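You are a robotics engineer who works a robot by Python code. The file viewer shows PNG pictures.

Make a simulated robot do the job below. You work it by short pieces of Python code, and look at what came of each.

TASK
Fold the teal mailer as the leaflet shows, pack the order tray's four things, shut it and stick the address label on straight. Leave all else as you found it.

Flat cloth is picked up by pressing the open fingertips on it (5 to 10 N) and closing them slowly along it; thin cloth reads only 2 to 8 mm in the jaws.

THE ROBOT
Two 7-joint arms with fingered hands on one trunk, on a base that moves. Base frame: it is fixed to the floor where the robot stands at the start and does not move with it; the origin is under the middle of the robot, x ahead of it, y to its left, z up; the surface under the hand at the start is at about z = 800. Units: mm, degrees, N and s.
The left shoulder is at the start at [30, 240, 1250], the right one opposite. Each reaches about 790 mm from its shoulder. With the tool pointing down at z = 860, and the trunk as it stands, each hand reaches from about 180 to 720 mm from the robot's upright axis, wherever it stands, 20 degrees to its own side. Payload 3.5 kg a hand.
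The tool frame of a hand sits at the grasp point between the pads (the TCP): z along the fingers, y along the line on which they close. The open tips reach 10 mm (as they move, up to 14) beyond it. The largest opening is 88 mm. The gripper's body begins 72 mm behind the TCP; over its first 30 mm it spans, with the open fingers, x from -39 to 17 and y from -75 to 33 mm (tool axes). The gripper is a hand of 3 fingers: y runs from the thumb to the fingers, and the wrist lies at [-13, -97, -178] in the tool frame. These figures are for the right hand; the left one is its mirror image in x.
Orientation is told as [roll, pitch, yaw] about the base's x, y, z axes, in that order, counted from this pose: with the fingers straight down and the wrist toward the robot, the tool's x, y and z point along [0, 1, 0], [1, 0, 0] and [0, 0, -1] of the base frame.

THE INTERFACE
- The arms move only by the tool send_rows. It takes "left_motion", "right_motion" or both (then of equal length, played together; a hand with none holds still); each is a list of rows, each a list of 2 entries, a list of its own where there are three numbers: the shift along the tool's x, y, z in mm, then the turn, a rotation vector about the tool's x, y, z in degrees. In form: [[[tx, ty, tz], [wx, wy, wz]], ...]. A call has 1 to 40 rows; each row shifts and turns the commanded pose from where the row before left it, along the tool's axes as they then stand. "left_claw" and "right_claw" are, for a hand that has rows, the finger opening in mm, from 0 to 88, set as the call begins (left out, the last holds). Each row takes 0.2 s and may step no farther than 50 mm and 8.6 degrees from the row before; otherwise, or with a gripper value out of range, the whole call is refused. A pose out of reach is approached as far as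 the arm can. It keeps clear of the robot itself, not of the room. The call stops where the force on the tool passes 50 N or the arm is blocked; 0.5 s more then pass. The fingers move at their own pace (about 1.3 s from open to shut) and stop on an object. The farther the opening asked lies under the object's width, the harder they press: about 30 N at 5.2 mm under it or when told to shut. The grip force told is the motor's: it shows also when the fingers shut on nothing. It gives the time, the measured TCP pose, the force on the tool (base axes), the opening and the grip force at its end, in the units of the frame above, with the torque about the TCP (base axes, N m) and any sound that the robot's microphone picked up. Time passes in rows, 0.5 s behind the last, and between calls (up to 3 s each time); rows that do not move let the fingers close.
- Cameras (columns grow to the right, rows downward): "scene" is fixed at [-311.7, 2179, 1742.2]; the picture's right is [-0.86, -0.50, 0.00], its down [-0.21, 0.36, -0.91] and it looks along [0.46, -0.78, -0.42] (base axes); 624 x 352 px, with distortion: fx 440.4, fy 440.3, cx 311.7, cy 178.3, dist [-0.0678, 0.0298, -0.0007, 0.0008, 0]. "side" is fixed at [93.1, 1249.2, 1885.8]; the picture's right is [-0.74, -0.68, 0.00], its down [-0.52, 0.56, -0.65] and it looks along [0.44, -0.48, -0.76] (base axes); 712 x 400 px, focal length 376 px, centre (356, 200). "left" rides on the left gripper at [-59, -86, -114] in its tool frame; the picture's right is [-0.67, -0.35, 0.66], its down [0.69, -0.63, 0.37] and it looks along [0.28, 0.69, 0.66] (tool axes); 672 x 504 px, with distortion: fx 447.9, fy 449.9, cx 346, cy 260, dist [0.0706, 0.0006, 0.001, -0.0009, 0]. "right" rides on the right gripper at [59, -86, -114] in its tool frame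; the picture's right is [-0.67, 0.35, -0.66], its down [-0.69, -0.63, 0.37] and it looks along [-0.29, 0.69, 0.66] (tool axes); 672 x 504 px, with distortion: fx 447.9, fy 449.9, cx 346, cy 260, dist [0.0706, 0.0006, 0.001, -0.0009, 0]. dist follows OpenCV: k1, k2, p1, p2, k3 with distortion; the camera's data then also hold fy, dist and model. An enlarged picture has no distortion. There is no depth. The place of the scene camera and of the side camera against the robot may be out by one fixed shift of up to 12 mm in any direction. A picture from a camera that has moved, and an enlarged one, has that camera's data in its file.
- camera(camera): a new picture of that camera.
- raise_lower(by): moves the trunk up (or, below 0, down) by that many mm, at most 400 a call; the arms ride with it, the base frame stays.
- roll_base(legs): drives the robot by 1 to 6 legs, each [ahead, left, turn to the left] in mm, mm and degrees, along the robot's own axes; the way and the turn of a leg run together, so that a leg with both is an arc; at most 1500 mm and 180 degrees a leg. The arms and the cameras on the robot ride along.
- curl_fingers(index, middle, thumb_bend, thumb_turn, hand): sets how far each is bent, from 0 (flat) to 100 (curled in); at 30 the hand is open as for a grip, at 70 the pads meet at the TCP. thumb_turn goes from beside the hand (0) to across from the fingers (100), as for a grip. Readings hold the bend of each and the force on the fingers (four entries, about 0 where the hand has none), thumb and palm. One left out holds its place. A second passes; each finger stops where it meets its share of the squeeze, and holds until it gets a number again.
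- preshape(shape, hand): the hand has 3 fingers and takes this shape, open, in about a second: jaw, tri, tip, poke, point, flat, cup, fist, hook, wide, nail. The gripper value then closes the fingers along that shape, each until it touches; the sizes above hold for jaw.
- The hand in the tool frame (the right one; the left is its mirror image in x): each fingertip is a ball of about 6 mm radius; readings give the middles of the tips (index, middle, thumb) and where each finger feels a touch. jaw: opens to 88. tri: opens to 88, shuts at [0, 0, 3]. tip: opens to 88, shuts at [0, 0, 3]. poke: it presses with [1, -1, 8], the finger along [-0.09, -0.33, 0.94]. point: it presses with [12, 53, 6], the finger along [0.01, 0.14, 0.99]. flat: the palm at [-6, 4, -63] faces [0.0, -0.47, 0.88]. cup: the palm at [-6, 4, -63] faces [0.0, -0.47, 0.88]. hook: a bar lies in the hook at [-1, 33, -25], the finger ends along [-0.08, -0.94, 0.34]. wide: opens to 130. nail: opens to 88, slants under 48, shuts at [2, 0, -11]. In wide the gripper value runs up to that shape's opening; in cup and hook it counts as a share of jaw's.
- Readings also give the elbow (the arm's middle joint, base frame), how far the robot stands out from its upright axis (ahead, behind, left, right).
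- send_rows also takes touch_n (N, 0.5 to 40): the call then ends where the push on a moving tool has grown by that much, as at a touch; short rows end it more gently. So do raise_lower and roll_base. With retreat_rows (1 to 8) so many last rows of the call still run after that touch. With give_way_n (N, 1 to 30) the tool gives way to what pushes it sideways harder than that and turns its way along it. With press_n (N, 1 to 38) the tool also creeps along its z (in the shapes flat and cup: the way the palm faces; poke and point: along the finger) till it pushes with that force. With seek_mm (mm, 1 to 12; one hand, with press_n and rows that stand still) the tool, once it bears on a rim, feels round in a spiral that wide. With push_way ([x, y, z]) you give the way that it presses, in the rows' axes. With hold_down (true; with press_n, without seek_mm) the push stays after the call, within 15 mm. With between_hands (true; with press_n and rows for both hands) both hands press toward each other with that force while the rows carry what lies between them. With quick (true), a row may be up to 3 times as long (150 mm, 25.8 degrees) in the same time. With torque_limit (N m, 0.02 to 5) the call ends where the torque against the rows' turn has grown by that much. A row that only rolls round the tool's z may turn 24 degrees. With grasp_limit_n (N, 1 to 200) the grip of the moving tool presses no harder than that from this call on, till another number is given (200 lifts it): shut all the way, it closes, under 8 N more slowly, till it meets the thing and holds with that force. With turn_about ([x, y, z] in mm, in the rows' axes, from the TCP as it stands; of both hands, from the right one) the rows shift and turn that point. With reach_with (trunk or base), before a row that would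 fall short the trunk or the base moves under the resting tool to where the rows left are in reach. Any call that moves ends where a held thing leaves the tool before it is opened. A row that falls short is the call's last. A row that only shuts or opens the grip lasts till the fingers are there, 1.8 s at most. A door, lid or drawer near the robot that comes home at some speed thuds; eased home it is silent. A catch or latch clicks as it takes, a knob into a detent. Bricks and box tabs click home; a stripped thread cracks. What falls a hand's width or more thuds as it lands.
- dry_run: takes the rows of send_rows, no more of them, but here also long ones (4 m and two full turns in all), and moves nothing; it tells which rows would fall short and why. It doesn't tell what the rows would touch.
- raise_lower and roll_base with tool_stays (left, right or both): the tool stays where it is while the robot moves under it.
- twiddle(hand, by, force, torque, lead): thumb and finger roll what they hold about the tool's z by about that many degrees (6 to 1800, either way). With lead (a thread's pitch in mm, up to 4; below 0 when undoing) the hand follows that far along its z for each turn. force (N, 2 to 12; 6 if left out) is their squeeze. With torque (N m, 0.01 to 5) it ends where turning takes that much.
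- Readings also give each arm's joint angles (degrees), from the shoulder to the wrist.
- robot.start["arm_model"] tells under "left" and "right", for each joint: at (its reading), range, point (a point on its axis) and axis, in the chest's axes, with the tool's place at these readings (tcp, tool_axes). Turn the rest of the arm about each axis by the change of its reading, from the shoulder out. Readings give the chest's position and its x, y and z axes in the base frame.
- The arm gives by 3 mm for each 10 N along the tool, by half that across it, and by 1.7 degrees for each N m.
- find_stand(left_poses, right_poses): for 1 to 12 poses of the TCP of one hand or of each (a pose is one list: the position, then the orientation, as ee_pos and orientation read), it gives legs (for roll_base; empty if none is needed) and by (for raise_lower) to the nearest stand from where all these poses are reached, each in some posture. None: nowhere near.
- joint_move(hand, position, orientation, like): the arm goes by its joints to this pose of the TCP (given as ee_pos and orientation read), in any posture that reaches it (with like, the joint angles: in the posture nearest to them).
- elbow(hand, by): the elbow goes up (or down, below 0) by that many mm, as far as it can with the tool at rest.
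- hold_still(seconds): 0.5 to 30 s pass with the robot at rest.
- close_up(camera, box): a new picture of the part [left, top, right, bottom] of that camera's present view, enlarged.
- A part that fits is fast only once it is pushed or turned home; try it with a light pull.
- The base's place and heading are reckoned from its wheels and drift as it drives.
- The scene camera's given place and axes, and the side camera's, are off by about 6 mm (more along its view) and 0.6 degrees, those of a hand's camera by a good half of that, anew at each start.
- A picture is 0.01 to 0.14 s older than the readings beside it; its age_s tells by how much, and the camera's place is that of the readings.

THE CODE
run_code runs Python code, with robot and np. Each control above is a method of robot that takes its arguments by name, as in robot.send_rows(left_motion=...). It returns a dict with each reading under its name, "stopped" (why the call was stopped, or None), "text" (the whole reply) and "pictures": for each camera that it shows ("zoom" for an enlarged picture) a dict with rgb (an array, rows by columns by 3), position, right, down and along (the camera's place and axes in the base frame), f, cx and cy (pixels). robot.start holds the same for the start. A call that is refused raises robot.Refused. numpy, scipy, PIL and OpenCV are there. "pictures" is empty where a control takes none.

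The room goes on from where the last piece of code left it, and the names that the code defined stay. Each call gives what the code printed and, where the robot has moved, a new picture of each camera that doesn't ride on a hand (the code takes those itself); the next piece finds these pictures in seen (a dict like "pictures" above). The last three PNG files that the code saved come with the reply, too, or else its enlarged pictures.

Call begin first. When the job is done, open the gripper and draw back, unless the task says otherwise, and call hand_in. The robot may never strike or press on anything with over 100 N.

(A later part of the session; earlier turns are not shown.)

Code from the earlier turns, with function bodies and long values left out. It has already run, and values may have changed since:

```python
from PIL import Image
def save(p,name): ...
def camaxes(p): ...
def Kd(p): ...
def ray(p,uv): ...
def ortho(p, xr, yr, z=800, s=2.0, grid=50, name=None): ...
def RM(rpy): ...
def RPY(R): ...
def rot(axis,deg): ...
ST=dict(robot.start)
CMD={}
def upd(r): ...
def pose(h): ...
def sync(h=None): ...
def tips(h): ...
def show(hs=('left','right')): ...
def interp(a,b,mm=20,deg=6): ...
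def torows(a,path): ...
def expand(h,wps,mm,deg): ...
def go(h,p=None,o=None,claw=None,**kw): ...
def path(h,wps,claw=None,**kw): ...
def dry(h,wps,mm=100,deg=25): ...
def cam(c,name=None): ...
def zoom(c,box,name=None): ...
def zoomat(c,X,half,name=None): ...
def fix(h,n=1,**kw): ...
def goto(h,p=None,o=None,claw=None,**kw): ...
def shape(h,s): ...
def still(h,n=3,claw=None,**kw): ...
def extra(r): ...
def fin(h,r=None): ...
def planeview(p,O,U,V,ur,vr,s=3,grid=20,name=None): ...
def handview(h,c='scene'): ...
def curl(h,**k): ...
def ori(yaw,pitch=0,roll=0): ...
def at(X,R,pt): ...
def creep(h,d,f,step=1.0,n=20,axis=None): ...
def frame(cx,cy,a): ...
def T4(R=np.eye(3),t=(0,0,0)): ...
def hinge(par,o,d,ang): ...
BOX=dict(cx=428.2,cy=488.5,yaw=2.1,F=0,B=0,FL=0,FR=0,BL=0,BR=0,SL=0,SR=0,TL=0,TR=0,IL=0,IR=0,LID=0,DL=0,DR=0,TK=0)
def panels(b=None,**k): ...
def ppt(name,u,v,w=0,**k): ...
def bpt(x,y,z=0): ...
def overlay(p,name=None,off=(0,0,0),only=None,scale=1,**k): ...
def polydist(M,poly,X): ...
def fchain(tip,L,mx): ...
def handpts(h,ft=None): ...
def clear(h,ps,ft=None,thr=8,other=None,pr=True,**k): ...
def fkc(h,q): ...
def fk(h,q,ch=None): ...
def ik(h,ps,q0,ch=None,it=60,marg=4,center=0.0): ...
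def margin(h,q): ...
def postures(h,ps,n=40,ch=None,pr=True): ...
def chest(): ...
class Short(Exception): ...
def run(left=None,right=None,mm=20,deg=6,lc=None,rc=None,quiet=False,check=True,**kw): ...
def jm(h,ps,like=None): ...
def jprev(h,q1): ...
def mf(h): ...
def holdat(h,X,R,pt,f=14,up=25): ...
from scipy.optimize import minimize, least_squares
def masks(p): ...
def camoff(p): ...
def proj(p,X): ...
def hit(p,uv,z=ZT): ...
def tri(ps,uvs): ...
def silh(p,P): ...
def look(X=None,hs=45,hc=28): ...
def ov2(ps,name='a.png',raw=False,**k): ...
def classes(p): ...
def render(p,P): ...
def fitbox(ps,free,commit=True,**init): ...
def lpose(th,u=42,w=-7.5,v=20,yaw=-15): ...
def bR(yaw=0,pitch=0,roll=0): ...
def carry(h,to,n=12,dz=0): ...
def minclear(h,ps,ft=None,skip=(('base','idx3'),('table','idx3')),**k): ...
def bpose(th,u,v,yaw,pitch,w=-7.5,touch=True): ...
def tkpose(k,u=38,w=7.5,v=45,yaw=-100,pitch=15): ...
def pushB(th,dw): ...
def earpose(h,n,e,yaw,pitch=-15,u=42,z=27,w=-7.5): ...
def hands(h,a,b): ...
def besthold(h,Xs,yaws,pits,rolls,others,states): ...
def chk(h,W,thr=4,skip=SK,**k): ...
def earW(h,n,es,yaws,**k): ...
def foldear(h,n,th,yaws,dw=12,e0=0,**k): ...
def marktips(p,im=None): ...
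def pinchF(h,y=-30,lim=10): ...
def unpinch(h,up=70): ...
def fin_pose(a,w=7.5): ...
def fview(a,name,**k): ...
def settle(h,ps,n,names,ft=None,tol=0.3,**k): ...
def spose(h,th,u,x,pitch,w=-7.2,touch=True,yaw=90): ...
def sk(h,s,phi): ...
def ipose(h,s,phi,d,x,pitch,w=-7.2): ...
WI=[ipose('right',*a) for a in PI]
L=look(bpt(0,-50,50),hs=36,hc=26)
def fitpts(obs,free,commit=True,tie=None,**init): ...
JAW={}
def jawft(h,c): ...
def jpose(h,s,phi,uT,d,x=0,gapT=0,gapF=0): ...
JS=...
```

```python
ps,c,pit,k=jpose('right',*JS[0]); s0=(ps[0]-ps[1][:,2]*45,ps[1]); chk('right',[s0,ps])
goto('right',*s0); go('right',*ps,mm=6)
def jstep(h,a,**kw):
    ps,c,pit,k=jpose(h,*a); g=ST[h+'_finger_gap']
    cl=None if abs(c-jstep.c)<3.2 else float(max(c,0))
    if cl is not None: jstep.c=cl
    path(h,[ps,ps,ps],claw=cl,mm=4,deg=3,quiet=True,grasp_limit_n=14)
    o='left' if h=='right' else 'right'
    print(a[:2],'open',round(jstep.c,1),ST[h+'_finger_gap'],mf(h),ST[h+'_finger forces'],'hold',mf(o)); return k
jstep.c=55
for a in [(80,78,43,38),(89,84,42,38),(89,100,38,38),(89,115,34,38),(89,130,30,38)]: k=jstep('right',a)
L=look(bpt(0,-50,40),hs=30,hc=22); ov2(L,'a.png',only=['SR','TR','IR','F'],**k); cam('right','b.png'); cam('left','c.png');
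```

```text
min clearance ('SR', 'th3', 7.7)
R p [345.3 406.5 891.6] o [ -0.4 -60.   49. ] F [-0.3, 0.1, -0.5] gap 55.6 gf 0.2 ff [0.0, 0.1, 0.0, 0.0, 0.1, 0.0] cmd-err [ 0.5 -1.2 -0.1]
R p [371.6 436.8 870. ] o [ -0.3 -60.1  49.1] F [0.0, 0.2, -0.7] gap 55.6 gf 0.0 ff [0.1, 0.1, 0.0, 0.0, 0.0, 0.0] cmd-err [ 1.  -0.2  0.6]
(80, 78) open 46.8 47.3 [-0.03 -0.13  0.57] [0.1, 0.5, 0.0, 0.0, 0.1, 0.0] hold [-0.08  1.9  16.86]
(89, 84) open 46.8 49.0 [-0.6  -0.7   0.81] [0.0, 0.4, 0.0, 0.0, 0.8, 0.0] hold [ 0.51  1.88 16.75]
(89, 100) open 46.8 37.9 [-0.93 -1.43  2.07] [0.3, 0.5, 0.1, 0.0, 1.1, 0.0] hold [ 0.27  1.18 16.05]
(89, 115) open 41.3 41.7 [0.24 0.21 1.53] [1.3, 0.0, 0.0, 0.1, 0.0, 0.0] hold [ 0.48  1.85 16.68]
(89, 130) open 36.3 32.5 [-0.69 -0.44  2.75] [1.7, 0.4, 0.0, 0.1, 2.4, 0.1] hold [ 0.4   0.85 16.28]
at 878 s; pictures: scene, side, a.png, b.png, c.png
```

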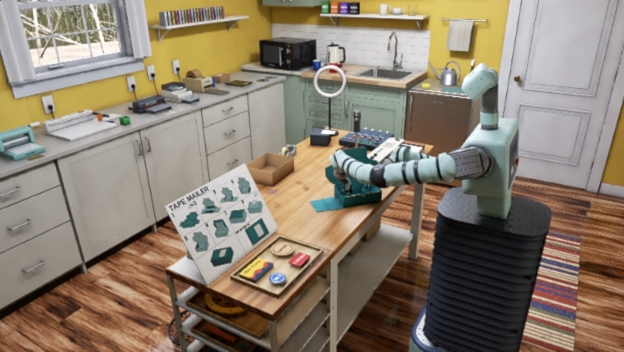

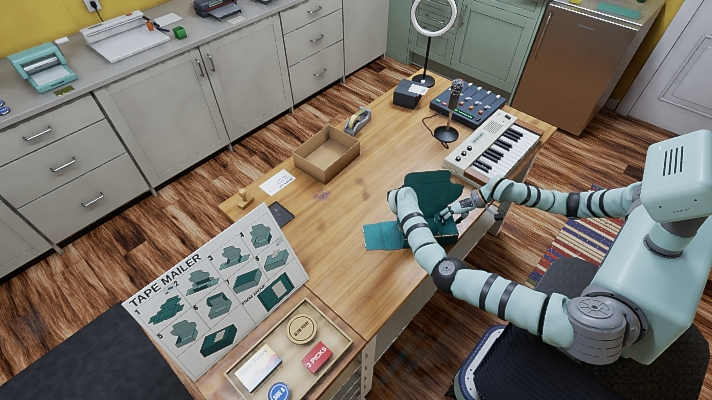

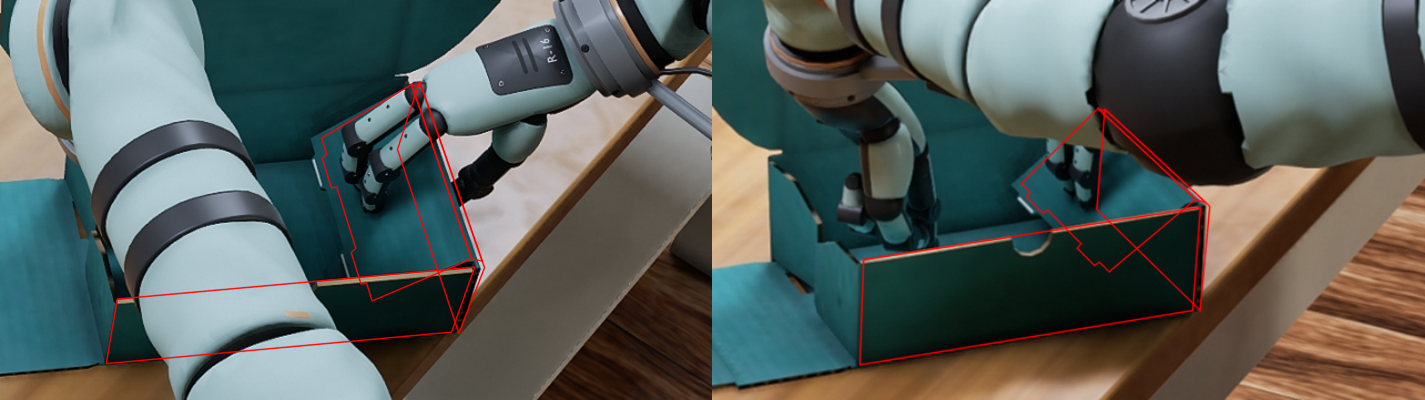

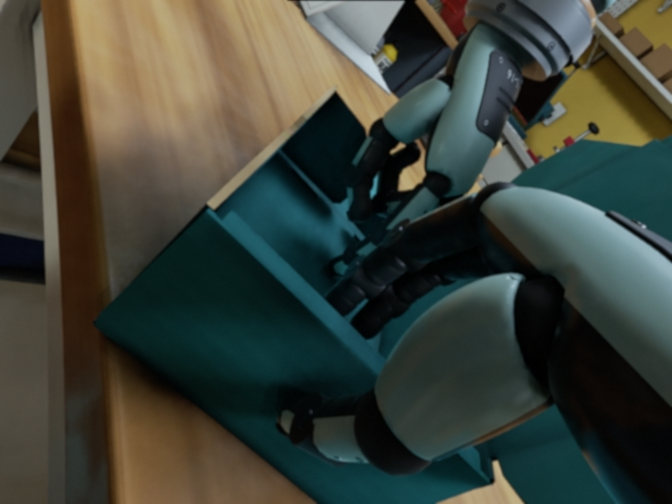

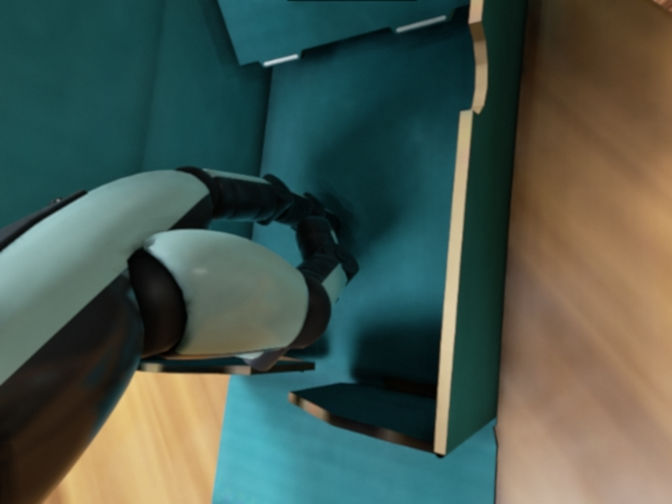

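```python
for a in [(89,142,27,38),(89,154,24,38),(89,166,22,38),(89,180,20,38)]: k=jstep('right',a)
r=still('right',n=4,claw=0,grasp_limit_n=14); fin('right')
L=look(bpt(0,-50,40),hs=30,hc=22); ov2(L,'a.png',raw=True); cam('right','b.png'); cam('left','c.png');
```

```text
(89, 142) open 31.0 29.3 [-0.35 -0.87  3.1 ] [2.3, 0.2, 0.0, 0.1, 1.8, 0.1] hold [ 0.92  1.71 16.61]
(89, 154) open 24.8 22.1 [-2.49 -2.49  3.42] [1.7, 0.0, 0.0, 0.1, 1.9, 0.1] hold [ 0.79  1.8  15.91]
(89, 166) open 17.7 18.2 [ 0.28 -0.42  5.58] [7.2, 1.8, 0.0, 0.0, 8.1, 0.0] hold [ 0.31  1.56 16.14]
(89, 180) open 8.7 18.8 [4.83 4.29 9.64] [13.2, 5.5, 0.0, 0.0, 9.3, 0.0] hold [ 0.06  0.59 16.34]
R p [384.4 451.6 830.8] o [-0.1 -3.1 48.6] F [5.8, 4.4, 10.2] gap 18.7 gf 14.1 ff [12.9, 5.7, 0.0, 0.0, 9.0, 0.0] cmd-err [3.4 2.7 5.7]
['right_mean force: [5.21, 4.61, 9.92]', 'right_torque: [0.13, -0.11, -0.01]', 'right_bend: [62.0, 62.0, 63.0, 100.0]', 'right_fingertips: [[4.5, 15.5, 3.6], [-9.4, 16.2, 1.4], [-0.3, -11.9, 1.5]]', 'right_touch: [[4.5, 13.0, 4.2], [-9.0, 11.5, 2.5], [-0.2, -8.2, 2.0]]']
at 884 s; pictures: scene, side, a.png, b.png, c.png
```

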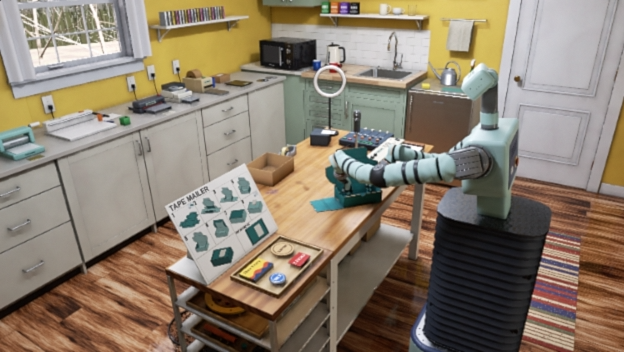

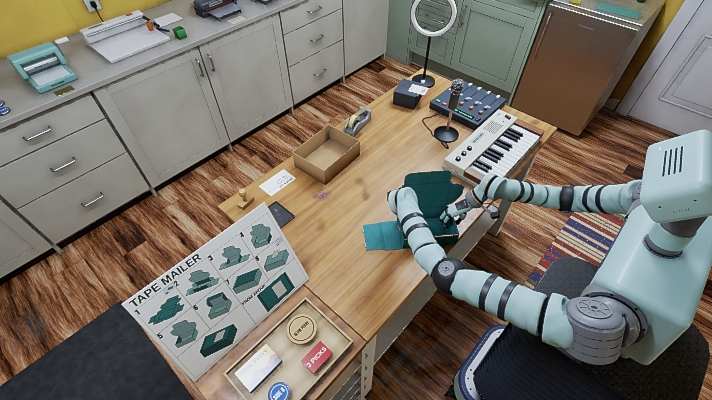

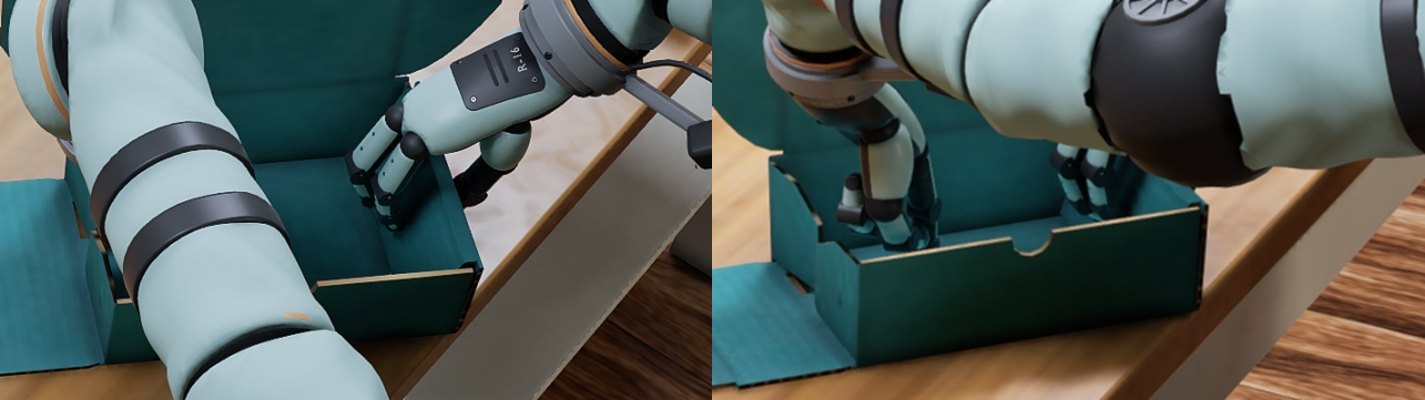

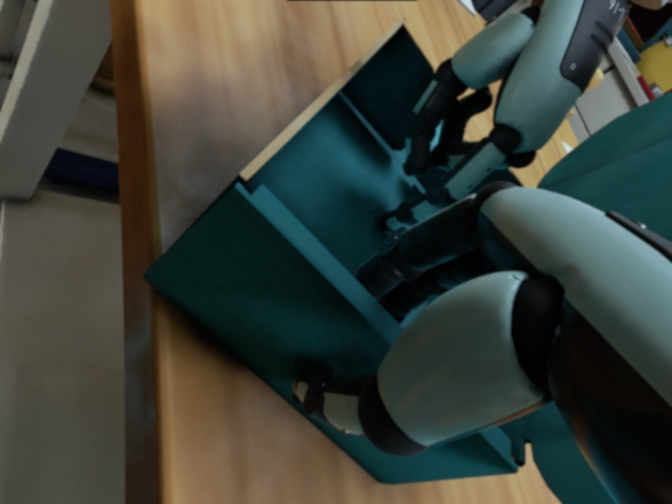

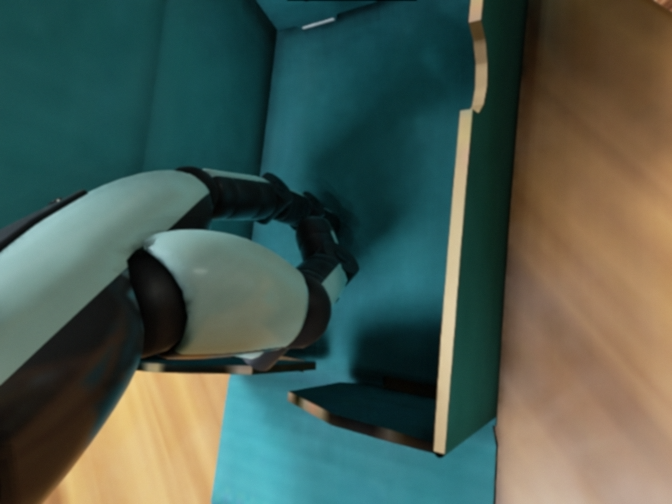

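```python
sync('right'); p,R=CMD['right']
r=path('right',[(p+[0,0,2],R)]*1+[(None,None)]*3,mm=2); fin('right')
for i in range(3):
    p,R=CMD['right']
    r=path('right',[(p+[0,0,1],R@rot([1,0,0],-5))]+[(None,None)]*3,mm=2,deg=2,claw=0,grasp_limit_n=18); print(mf('right'),mf('left'))
    if ST['right_finger_gap']<10: break
L=look(bpt(0,-50,40),hs=30,hc=22); ov2(L,'a.png',raw=True); cam('right','b.png'); cam('left','c.png');
```

```text
R p [384.3 451.5 831.2] o [ 0.  -3.  48.5] F [5.3, 4.3, 6.1] gap 18.3 gf 13.7 ff [11.8, 5.3, 0.1, 0.1, 8.4, 0.0] cmd-err [-0.1 -0.1 -1.6]
['right_mean force: [5.1, 4.8, 6.14]', 'right_torque: [0.1, -0.09, -0.02]', 'right_bend: [62.0, 62.0, 63.0, 100.0]', 'right_fingertips: [[4.5, 15.5, 3.6], [-9.4, 16.2, 1.4], [-0.3, -11.9, 1.5]]', 'right_touch: [[4.9, 12.4, 3.1], [-9.6, 11.7, 3.7], [0.2, -8.0, 1.9]]']
R p [381.8 449.9 830. ] o [ 0.1 -7.3 48.4] F [3.1, 4.2, 3.5] gap 18.3 gf 17.9 ff [12.5, 5.6, 0.0, 0.1, 11.8, 0.0] cmd-err [-2.6 -1.7 -3.8]
[4.03 4.6  3.57] [-0.64 -0.45 16.03]
R p [381.5 449.8 829.8] o [ -0.1 -12.   48.5] F [2.2, 1.8, 1.9] gap 17.5 gf 18.1 ff [10.3, 4.9, 0.0, 0.1, 12.1, 0.1] cmd-err [-2.9 -1.8 -5. ]
[2.46 1.93 2.33] [ 0.62 -0.26 15.97]
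R p [382.7 448.5 829.7] o [ -0.1 -17.   48.7] F [1.5, 2.1, 0.2] gap 16.7 gf 18.2 ff [9.1, 3.9, 0.0, 0.0, 11.5, 0.0] cmd-err [-1.7 -3.1 -6.1]
[1.07 1.66 0.  ] [-0.11  0.18 16.45]
at 889 s; pictures: scene, side, a.png, b.png, c.png
```

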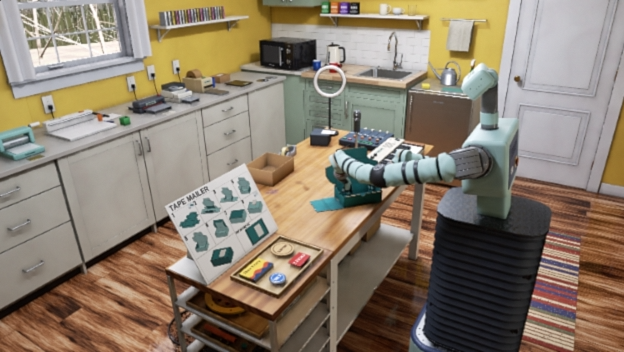

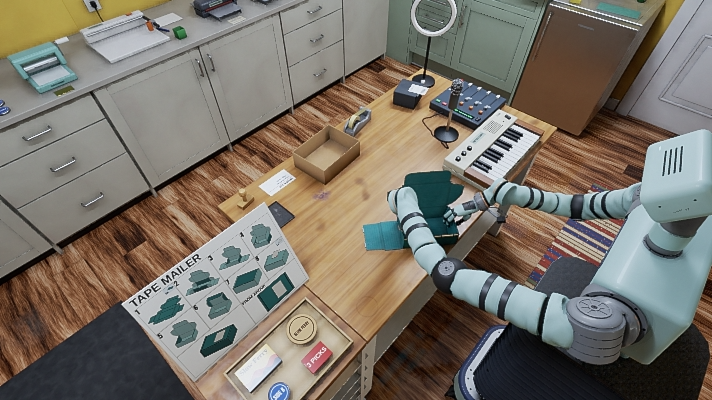

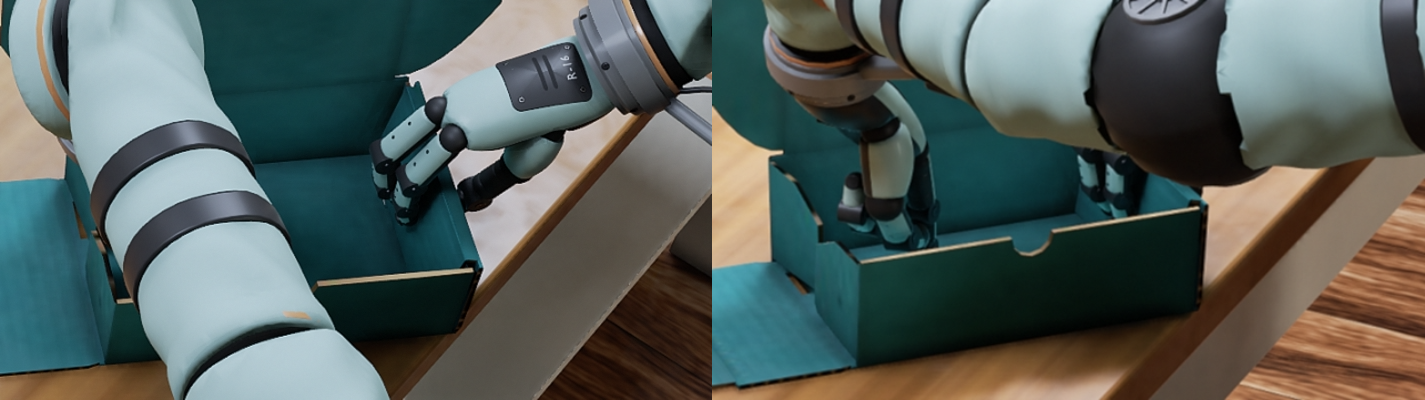

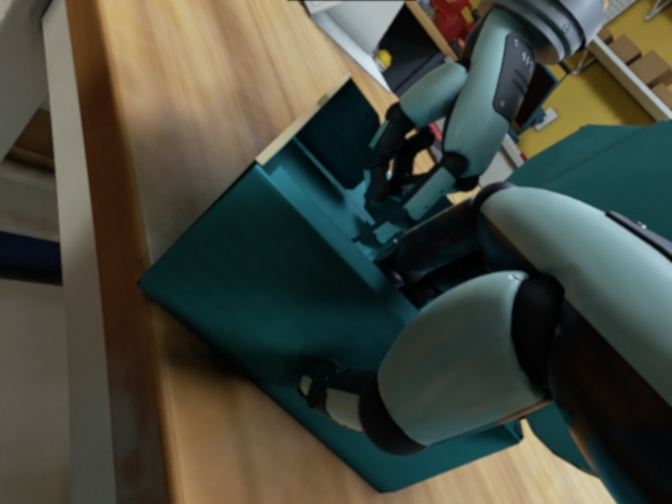

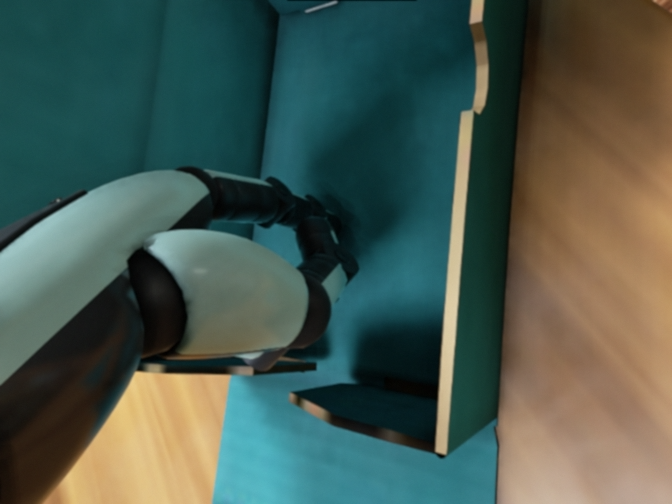

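```python
for i in range(4):
    p,R=CMD['right']
    r=path('right',[(p+[0,0,1.2],R)]+[(None,None)]*3,mm=2,deg=2,claw=0,grasp_limit_n=22); print(mf('right'),mf('left'))
    if ST['right_finger_gap']<10 or mf('right')[2]<-4.5: break
fin('right')
L=look(bpt(0,-50,40),hs=30,hc=22); ov2(L,'a.png',raw=True); cam('right','b.png'); cam('left','c.png');
```

```text
R p [381.4 448.9 829.9] o [  0.  -17.1  48.6] F [-0.9, -0.6, 0.5] gap 11.5 gf 22.3 ff [11.7, 3.8, 0.1, 0.0, 16.8, 0.0] cmd-err [-3.  -2.7 -7.1]
[-1.51 -0.43  0.21] [-0.46  0.09 16.15]
R p [381.6 448.5 830.6] o [  0.  -17.   48.7] F [-2.0, -1.5, -0.9] gap 10.8 gf 22.4 ff [10.3, 4.4, 0.0, 0.0, 17.3, 0.0] cmd-err [-2.8 -3.1 -7.6]
[-2.04 -1.38 -0.2 ] [-0.17 -0.06 16.27]
R p [383.  448.5 832.3] o [  0.  -17.   48.6] F [1.3, -2.1, -1.1] gap 10.1 gf 21.6 ff [12.5, 4.6, 0.0, 0.0, 17.6, 0.0] cmd-err [-1.4 -3.1 -7.1]
[ 0.43 -1.53 -0.88] [-0.55  0.96 17.95]
R p [381.5 448.9 832.9] o [  0.  -17.   48.8] F [0.1, -1.9, -0.4] gap 9.8 gf 22.0 ff [9.4, 5.4, 0.0, 0.1, 15.7, 0.1] cmd-err [-2.9 -2.7 -7.7]
[-0.1  -1.65 -1.38] [-0.88  2.01 18.42]
['right_mean force: [-0.1, -1.65, -1.38]', 'right_torque: [-0.04, 0.02, -0.01]', 'right_bend: [70.0, 70.0, 66.0, 100.0]', 'right_fingertips: [[5.0, 7.1, 1.8], [-8.0, 7.7, 1.4], [0.8, -9.2, 2.5]]', 'right_touch: [[4.6, 4.6, 1.3], [-8.3, 4.8, -0.7], [0.1, -6.2, 3.5]]']
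at 894 s; pictures: scene, side, a.png, b.png, c.png
```

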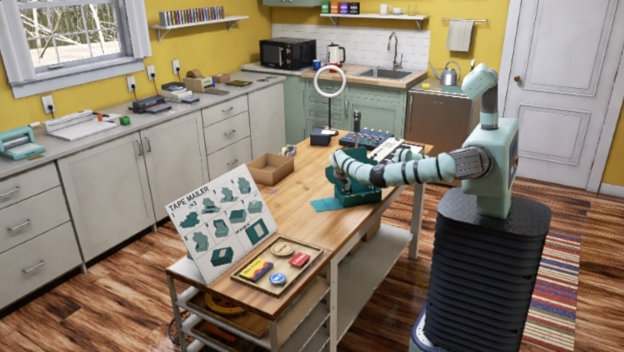

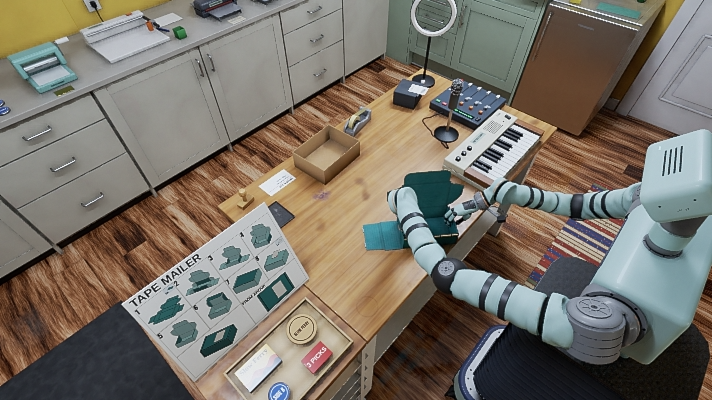

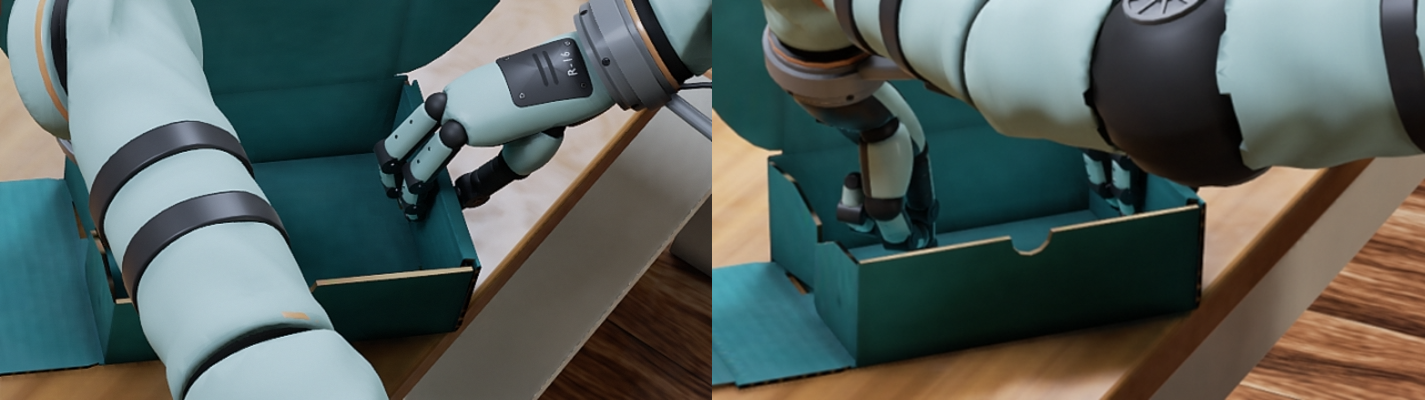

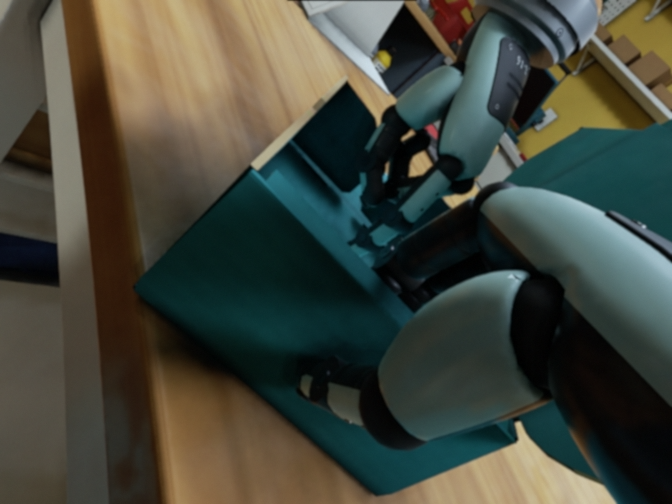

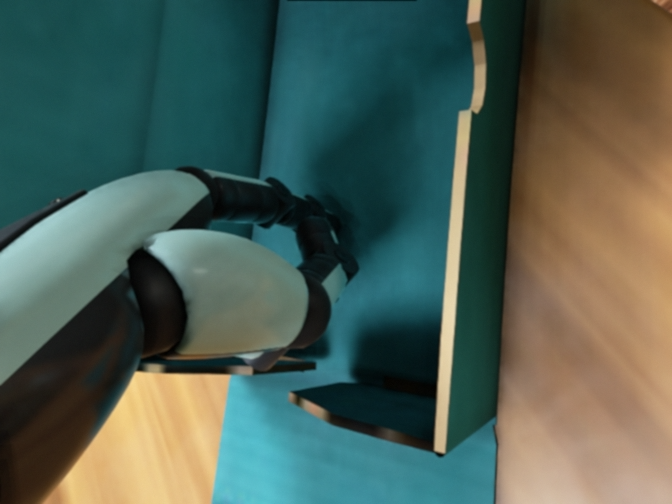

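```python
for i in range(3):
    p,R=CMD['right']
    r=path('right',[(p+[0,0,-1.3],R@rot([1,0,0],5))]+[(None,None)]*3,mm=2,deg=2,claw=0,grasp_limit_n=22); print(mf('right'),mf('left'))
fin('right'); print(r['text'][-300:])
L=look(bpt(0,-70,30),hs=20,hc=16); ov2(L,'a.png',raw=True); cam('right','b.png');
```

```text
R p [381.1 448.9 833.1] o [  0.3 -12.1  48.6] F [1.7, 1.0, -0.7] gap 7.1 gf 22.0 ff [10.5, 6.8, 0.0, 0.1, 15.9, 0.0] cmd-err [-3.3 -2.7 -6.2]
[0.85 0.62 0.04] [-0.57  1.18 17.09]
R p [381.4 448.7 832.9] o [ 0.3 -7.3 48.8] F [1.5, 2.1, -0.6] gap 7.1 gf 21.2 ff [12.4, 8.7, 0.0, 0.1, 16.1, 0.0] cmd-err [-3.  -2.9 -5.1]
[ 1.11  1.59 -0.97] [-0.96  1.7  17.21]
R p [381.3 449.  832.4] o [ 0.2 -2.5 48.9] F [2.5, 2.4, -0.1] gap 6.7 gf 21.9 ff [12.0, 8.2, 0.0, 0.0, 16.5, 0.0] cmd-err [-3.1 -2.6 -4.3]
[1.54 2.39 0.  ] [-0.65  0.09 16.63]
['right_mean force: [1.54, 2.39, 0.0]', 'right_torque: [0.02, 0.02, 0.08]', 'right_bend: [70.0, 71.0, 67.0, 100.0]', 'right_fingertips: [[1.0, 7.4, 1.6], [-10.7, 7.4, 0.2], [-1.1, -9.9, 2.0]]', 'right_touch: [[1.2, 3.7, 1.9], [-10.0, 3.9, 0.4], [-0.9, -5.9, 3.3]]']
rn about the tool's z of: [90.0, -250.0]
trunk travel left (down, up): [-228.0, 227.0]
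robot x, y, heading: [-121.8, 498.4, -0.3]
stands out: [666.0, 259.0, 337.0, 398.0]
chest position: [-107.5, 493.9, 1150.5]
chest axes: [[0.9904, -0.0029, -0.138], [0.0029, 1.0, -0.0001], [0.138, -0.0003, 0.9904]]
at 899 s; pictures: scene, side, a.png, b.png
```

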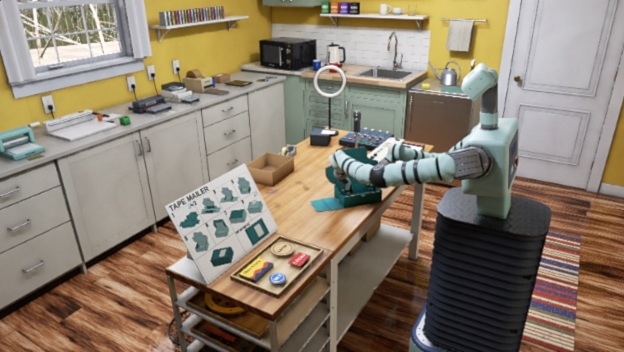

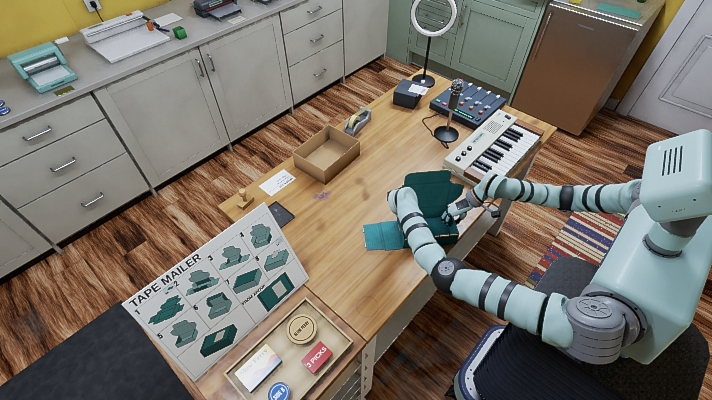

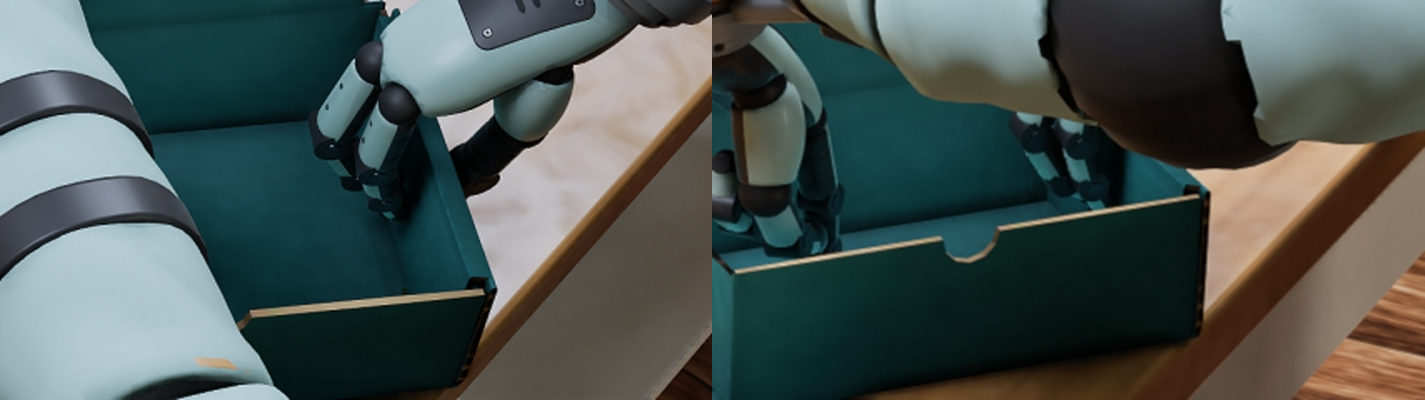

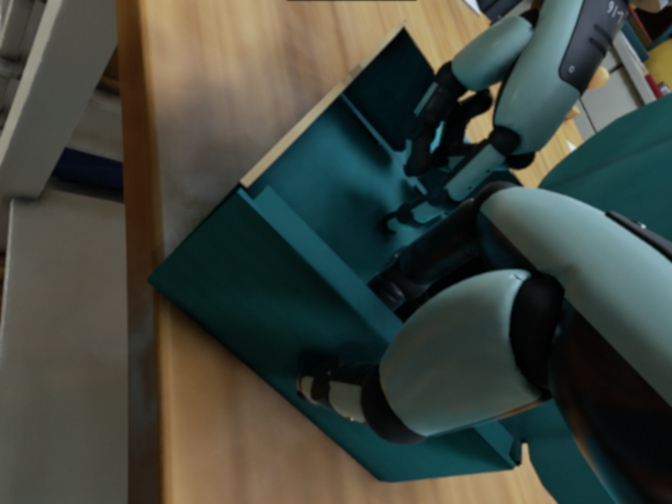

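```python
p,R=CMD['right']
r=path('right',[(p+[0,0,-3],R)]+[(None,None)]*3,mm=1.5); print([k for k in r.keys() if not k.startswith(('left','right'))])
r=still('right',n=5,claw=12); r=still('right',n=5,claw=26)
L=look(bpt(0,-70,30),hs=20,hc=16); ov2(L,'a.png',raw=True); cam('right','b.png');
```

```text
R p [381.2 449.1 832.5] o [ 0.1 -2.5 48.7] F [2.5, 1.6, 2.5] gap 7.2 gf 22.3 ff [13.0, 9.0, 0.1, 0.1, 19.0, 0.1] cmd-err [-3.2 -2.5 -1.2]
['stopped', 'text', 'time', 'trunk travel left (down, up)', 'robot x, y, heading', 'stands out', 'chest position', 'chest axes', 'pictures']
R p [382.8 449.9 829.5] o [ 0.2 -2.5 48.8] F [2.1, 1.9, 0.4] gap 10.5 gf 0.0 ff [0.9, 2.5, 0.1, 0.1, 0.3, 0.0] cmd-err [-1.6 -1.7 -4.2]
R p [381.7 449.2 829.4] o [ 0.3 -2.5 48.7] F [-1.1, -0.2, -0.4] gap 27.2 gf 0.1 ff [0.0, 0.0, 0.0, 0.0, 0.1, 0.1] cmd-err [-2.7 -2.4 -4.3]
at 904 s; pictures: scene, side, a.png, b.png
```

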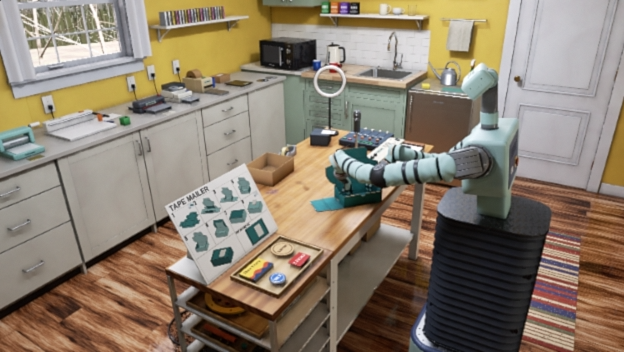

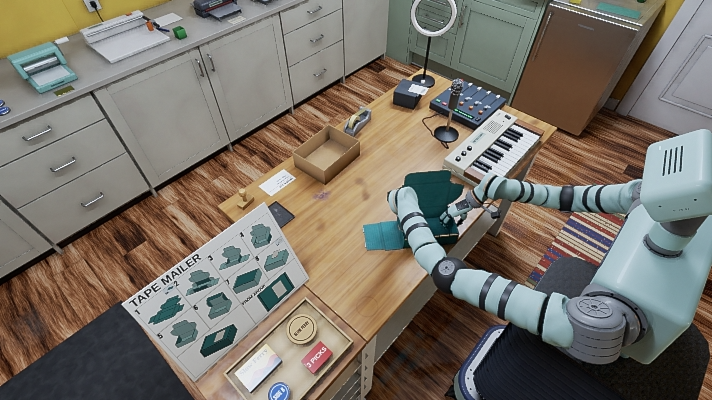

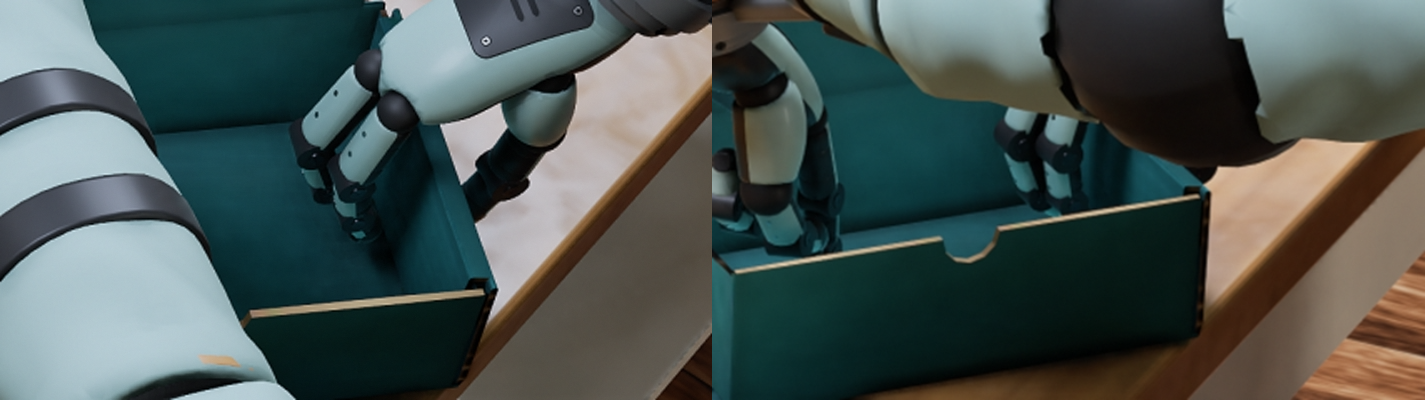

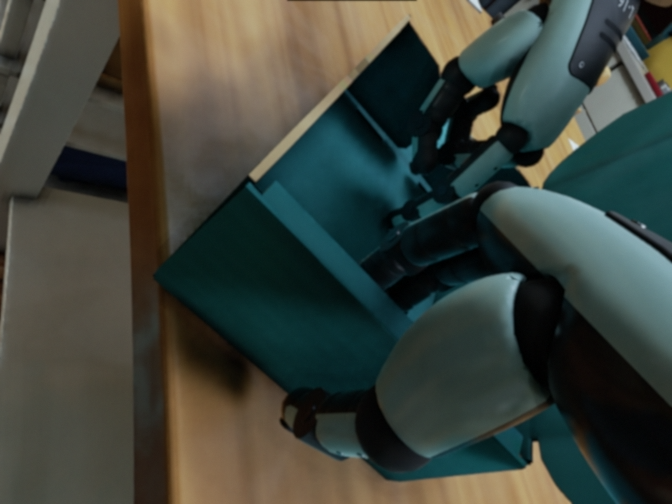

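```python
sync('right'); go('right',CMD['right'][0]+[0,0,70],quiet=True); go('right',CMD['right'][0]+rot([0,0,1],BOX['yaw'])@[0,-70,0],quiet=True)
BOX.update(SR=90,TR=90,IR=90)
z=zoomat('side',bpt(0,-85,20),17); im=np.clip(np.asarray(z['rgb']).astype(float)*2.0,0,255).astype(np.uint8); Image.fromarray(im).resize((1424,800),Image.BICUBIC).save('a.png')
L=look(bpt(0,-20,40),hs=45,hc=30); fitbox(L,['cx','cy','yaw','B']); ov2(L,'b.png')
```

```text
{'cx': 443.9, 'cy': 513.5, 'yaw': -40.2, 'B': 86.6} cost -84.7 best -109.3
at 907 s; pictures: scene, side, a.png, b.png
```

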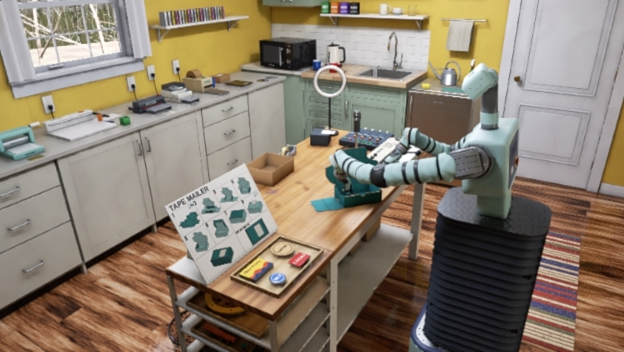

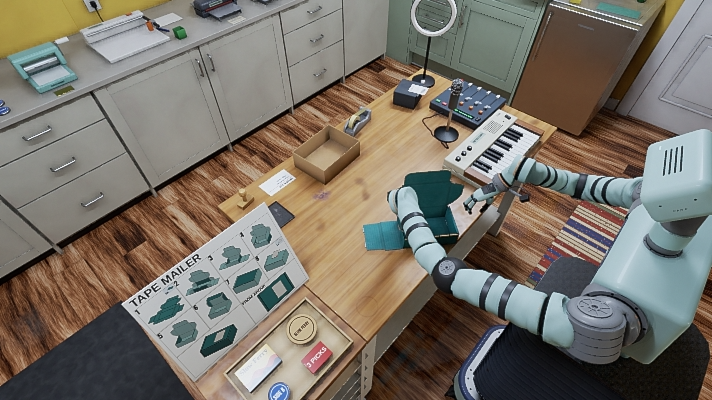

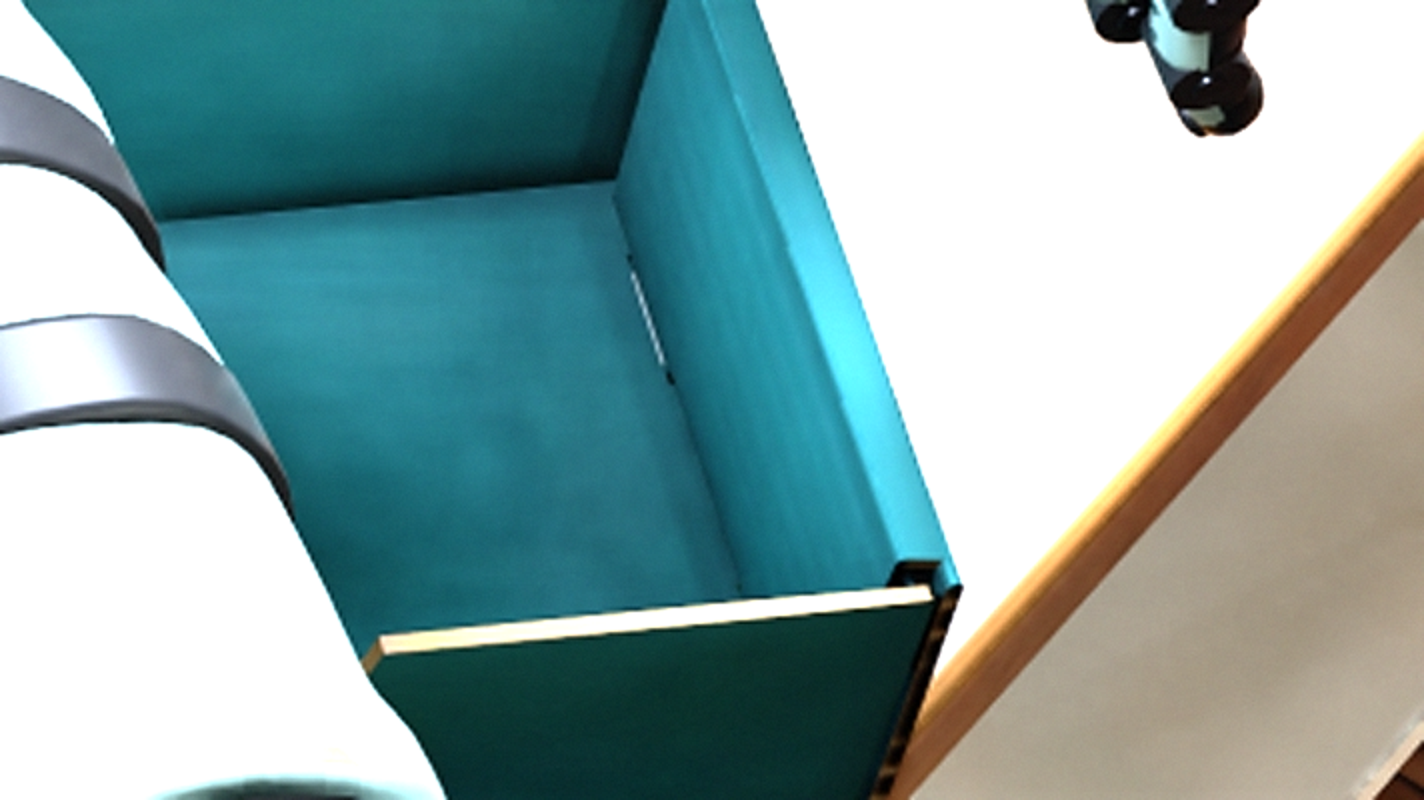

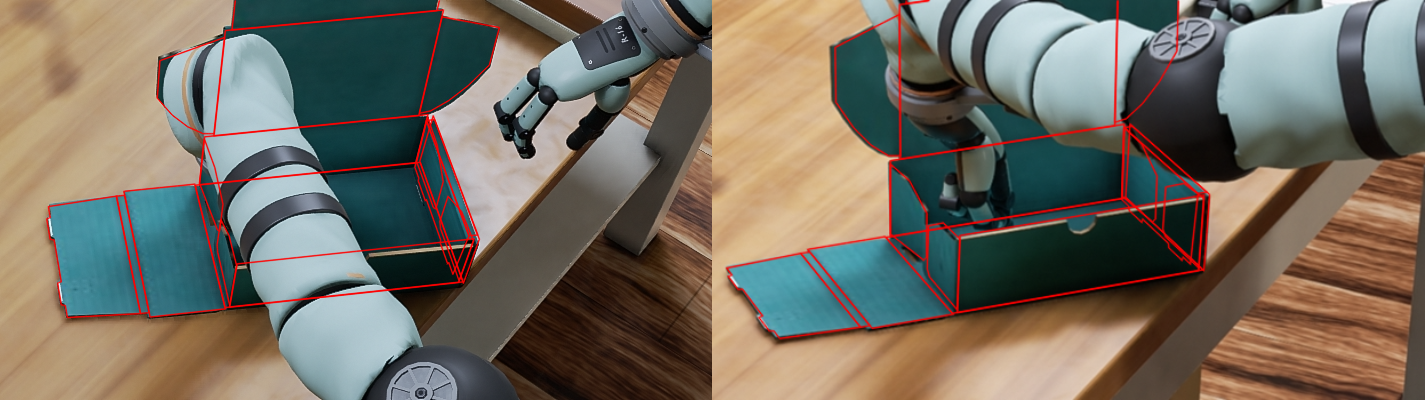

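```python
BOX.update(F=90)
go('left',CMD['left'][0]+[0,0,20],quiet=True,mm=5); go('left',CMD['left'][0]+[-5,5,70],quiet=True)
L=look(bpt(0,0,70),hs=55,hc=36); fitbox(L,['cx','cy','yaw','B'])
pinchF('left',y=28,lim=14)
W=carry('left',(450,545,12)); path('left',W,mm=6,deg=3); unpinch('left',50)
go('left',[330,800,900],ori(-30,-5),quiet=True)
BOX.update(cx=450,cy=545,yaw=8)
L=look(bpt(0,0,70),hs=55,hc=36); fitbox(L,['cx','cy','yaw','B']); ov2(L,'a.png')
pinchF('right',y=-25,lim=14)
W=carry('right',(442,560,46)); path('right',W,mm=6,deg=3); unpinch('right')
BOX.update(cx=442,cy=560,yaw=44)
L=look(bpt(0,0,70),hs=55,hc=36); fitbox(L,['cx','cy','yaw','B']); ov2(L,'b.png')
```

```text
{'cx': 444.8, 'cy': 514.0, 'yaw': -40.2, 'B': 86.7} cost -62.3 best -82.4
L p [418.1 573.1 888.9] o [  0.1   0.1 -40.1] F [1.4, -0.4, -0.7] gap 28.3 gf 0.0 ff [0.0, 0.1, 0.0, 0.0, 0.0, 0.1] cmd-err [ 0.5 -0.6 -0.1]
L p [419.2 573.4 843.2] o [  0.2   0.2 -39.9] F [-0.2, 0.2, -0.2] gap 28.3 gf 0.1 ff [0.0, 0.0, 0.0, 0.1, 0.0, 0.0] cmd-err [ 1.6 -0.3 -0.8]
L p [419.1 573.4 843.3] o [  0.2   0.2 -39.9] F [0.5, -0.6, 0.5] gap 0.1 gf 13.4 ff [7.5, 6.6, 0.2, 0.0, 14.2, 0.0] cmd-err [ 1.5 -0.3 -0.7]
['left_mean force: [-0.19, 0.0, 0.2]', 'left_torque: [0.02, -0.04, -0.02]', 'left_bend: [70.0, 69.0, 70.0, 100.0]', 'left_fingertips: [[-4.8, 6.5, 3.5], [9.1, 5.2, 3.9], [0.3, -4.2, 3.6]]', 'left_touch: [[-4.9, 2.1, 3.0], [9.0, 2.1, 3.7], [-0.7, -0.5, 2.1]]']
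L p [386.4 561.  843.4] o [-0.1  0.1 12. ] F [-0.3, 0.3, 0.4] gap 0.1 gf 14.5 ff [8.7, 6.2, 0.0, 0.0, 14.8, 0.0] cmd-err [ 0.2  0.9 -0.6]
{'cx': 455.3, 'cy': 550.7, 'yaw': 16.2, 'B': 84.7} cost -57.7 best -71.8
R p [405.5 510.9 888.5] o [ 0.3 -0.2 16.2] F [-0.4, -0.1, -0.4] gap 29.0 gf 0.2 ff [0.0, 0.0, 0.1, 0.1, 0.0, 0.0] cmd-err [ 0.2  0.8 -0.5]
R p [405.1 510.6 844.4] o [-0.3 -0.1 16.3] F [0.5, -0.7, 0.2] gap 28.5 gf 0.1 ff [0.1, 0.0, 0.0, 0.0, 0.0, 0.0] cmd-err [-0.2  0.5  0.4]
R p [405.1 510.6 844.5] o [-0.3 -0.1 16.2] F [-0.1, 0.6, 0.5] gap 0.8 gf 13.7 ff [7.2, 4.2, 0.0, 0.0, 11.3, 0.0] cmd-err [-0.2  0.5  0.5]
['right_mean force: [-0.05, -0.17, 0.03]', 'right_torque: [0.0, 0.0, 0.03]', 'right_bend: [71.0, 71.0, 68.0, 100.0]', 'right_fingertips: [[3.5, 2.9, 3.5], [-9.8, 3.6, 3.2], [-0.5, -6.3, 3.1]]', 'right_touch: [[3.9, 0.1, 3.7], [-10.0, 0.2, 3.3], [-0.3, -2.9, 1.0]]']
R p [419.8 498.1 845.2] o [-0.6 -0.4 45.6] F [1.1, 0.3, -0.5] gap 0.6 gf 13.6 ff [8.5, 3.6, 0.0, 0.0, 12.0, 0.1] cmd-err [ 1.  -1.9  1.2]
{'cx': 450.3, 'cy': 557.0, 'yaw': 37.8, 'B': 84.0} cost -44.4 best -54.8
at 944 s; pictures: scene, side, a.png, b.png
```

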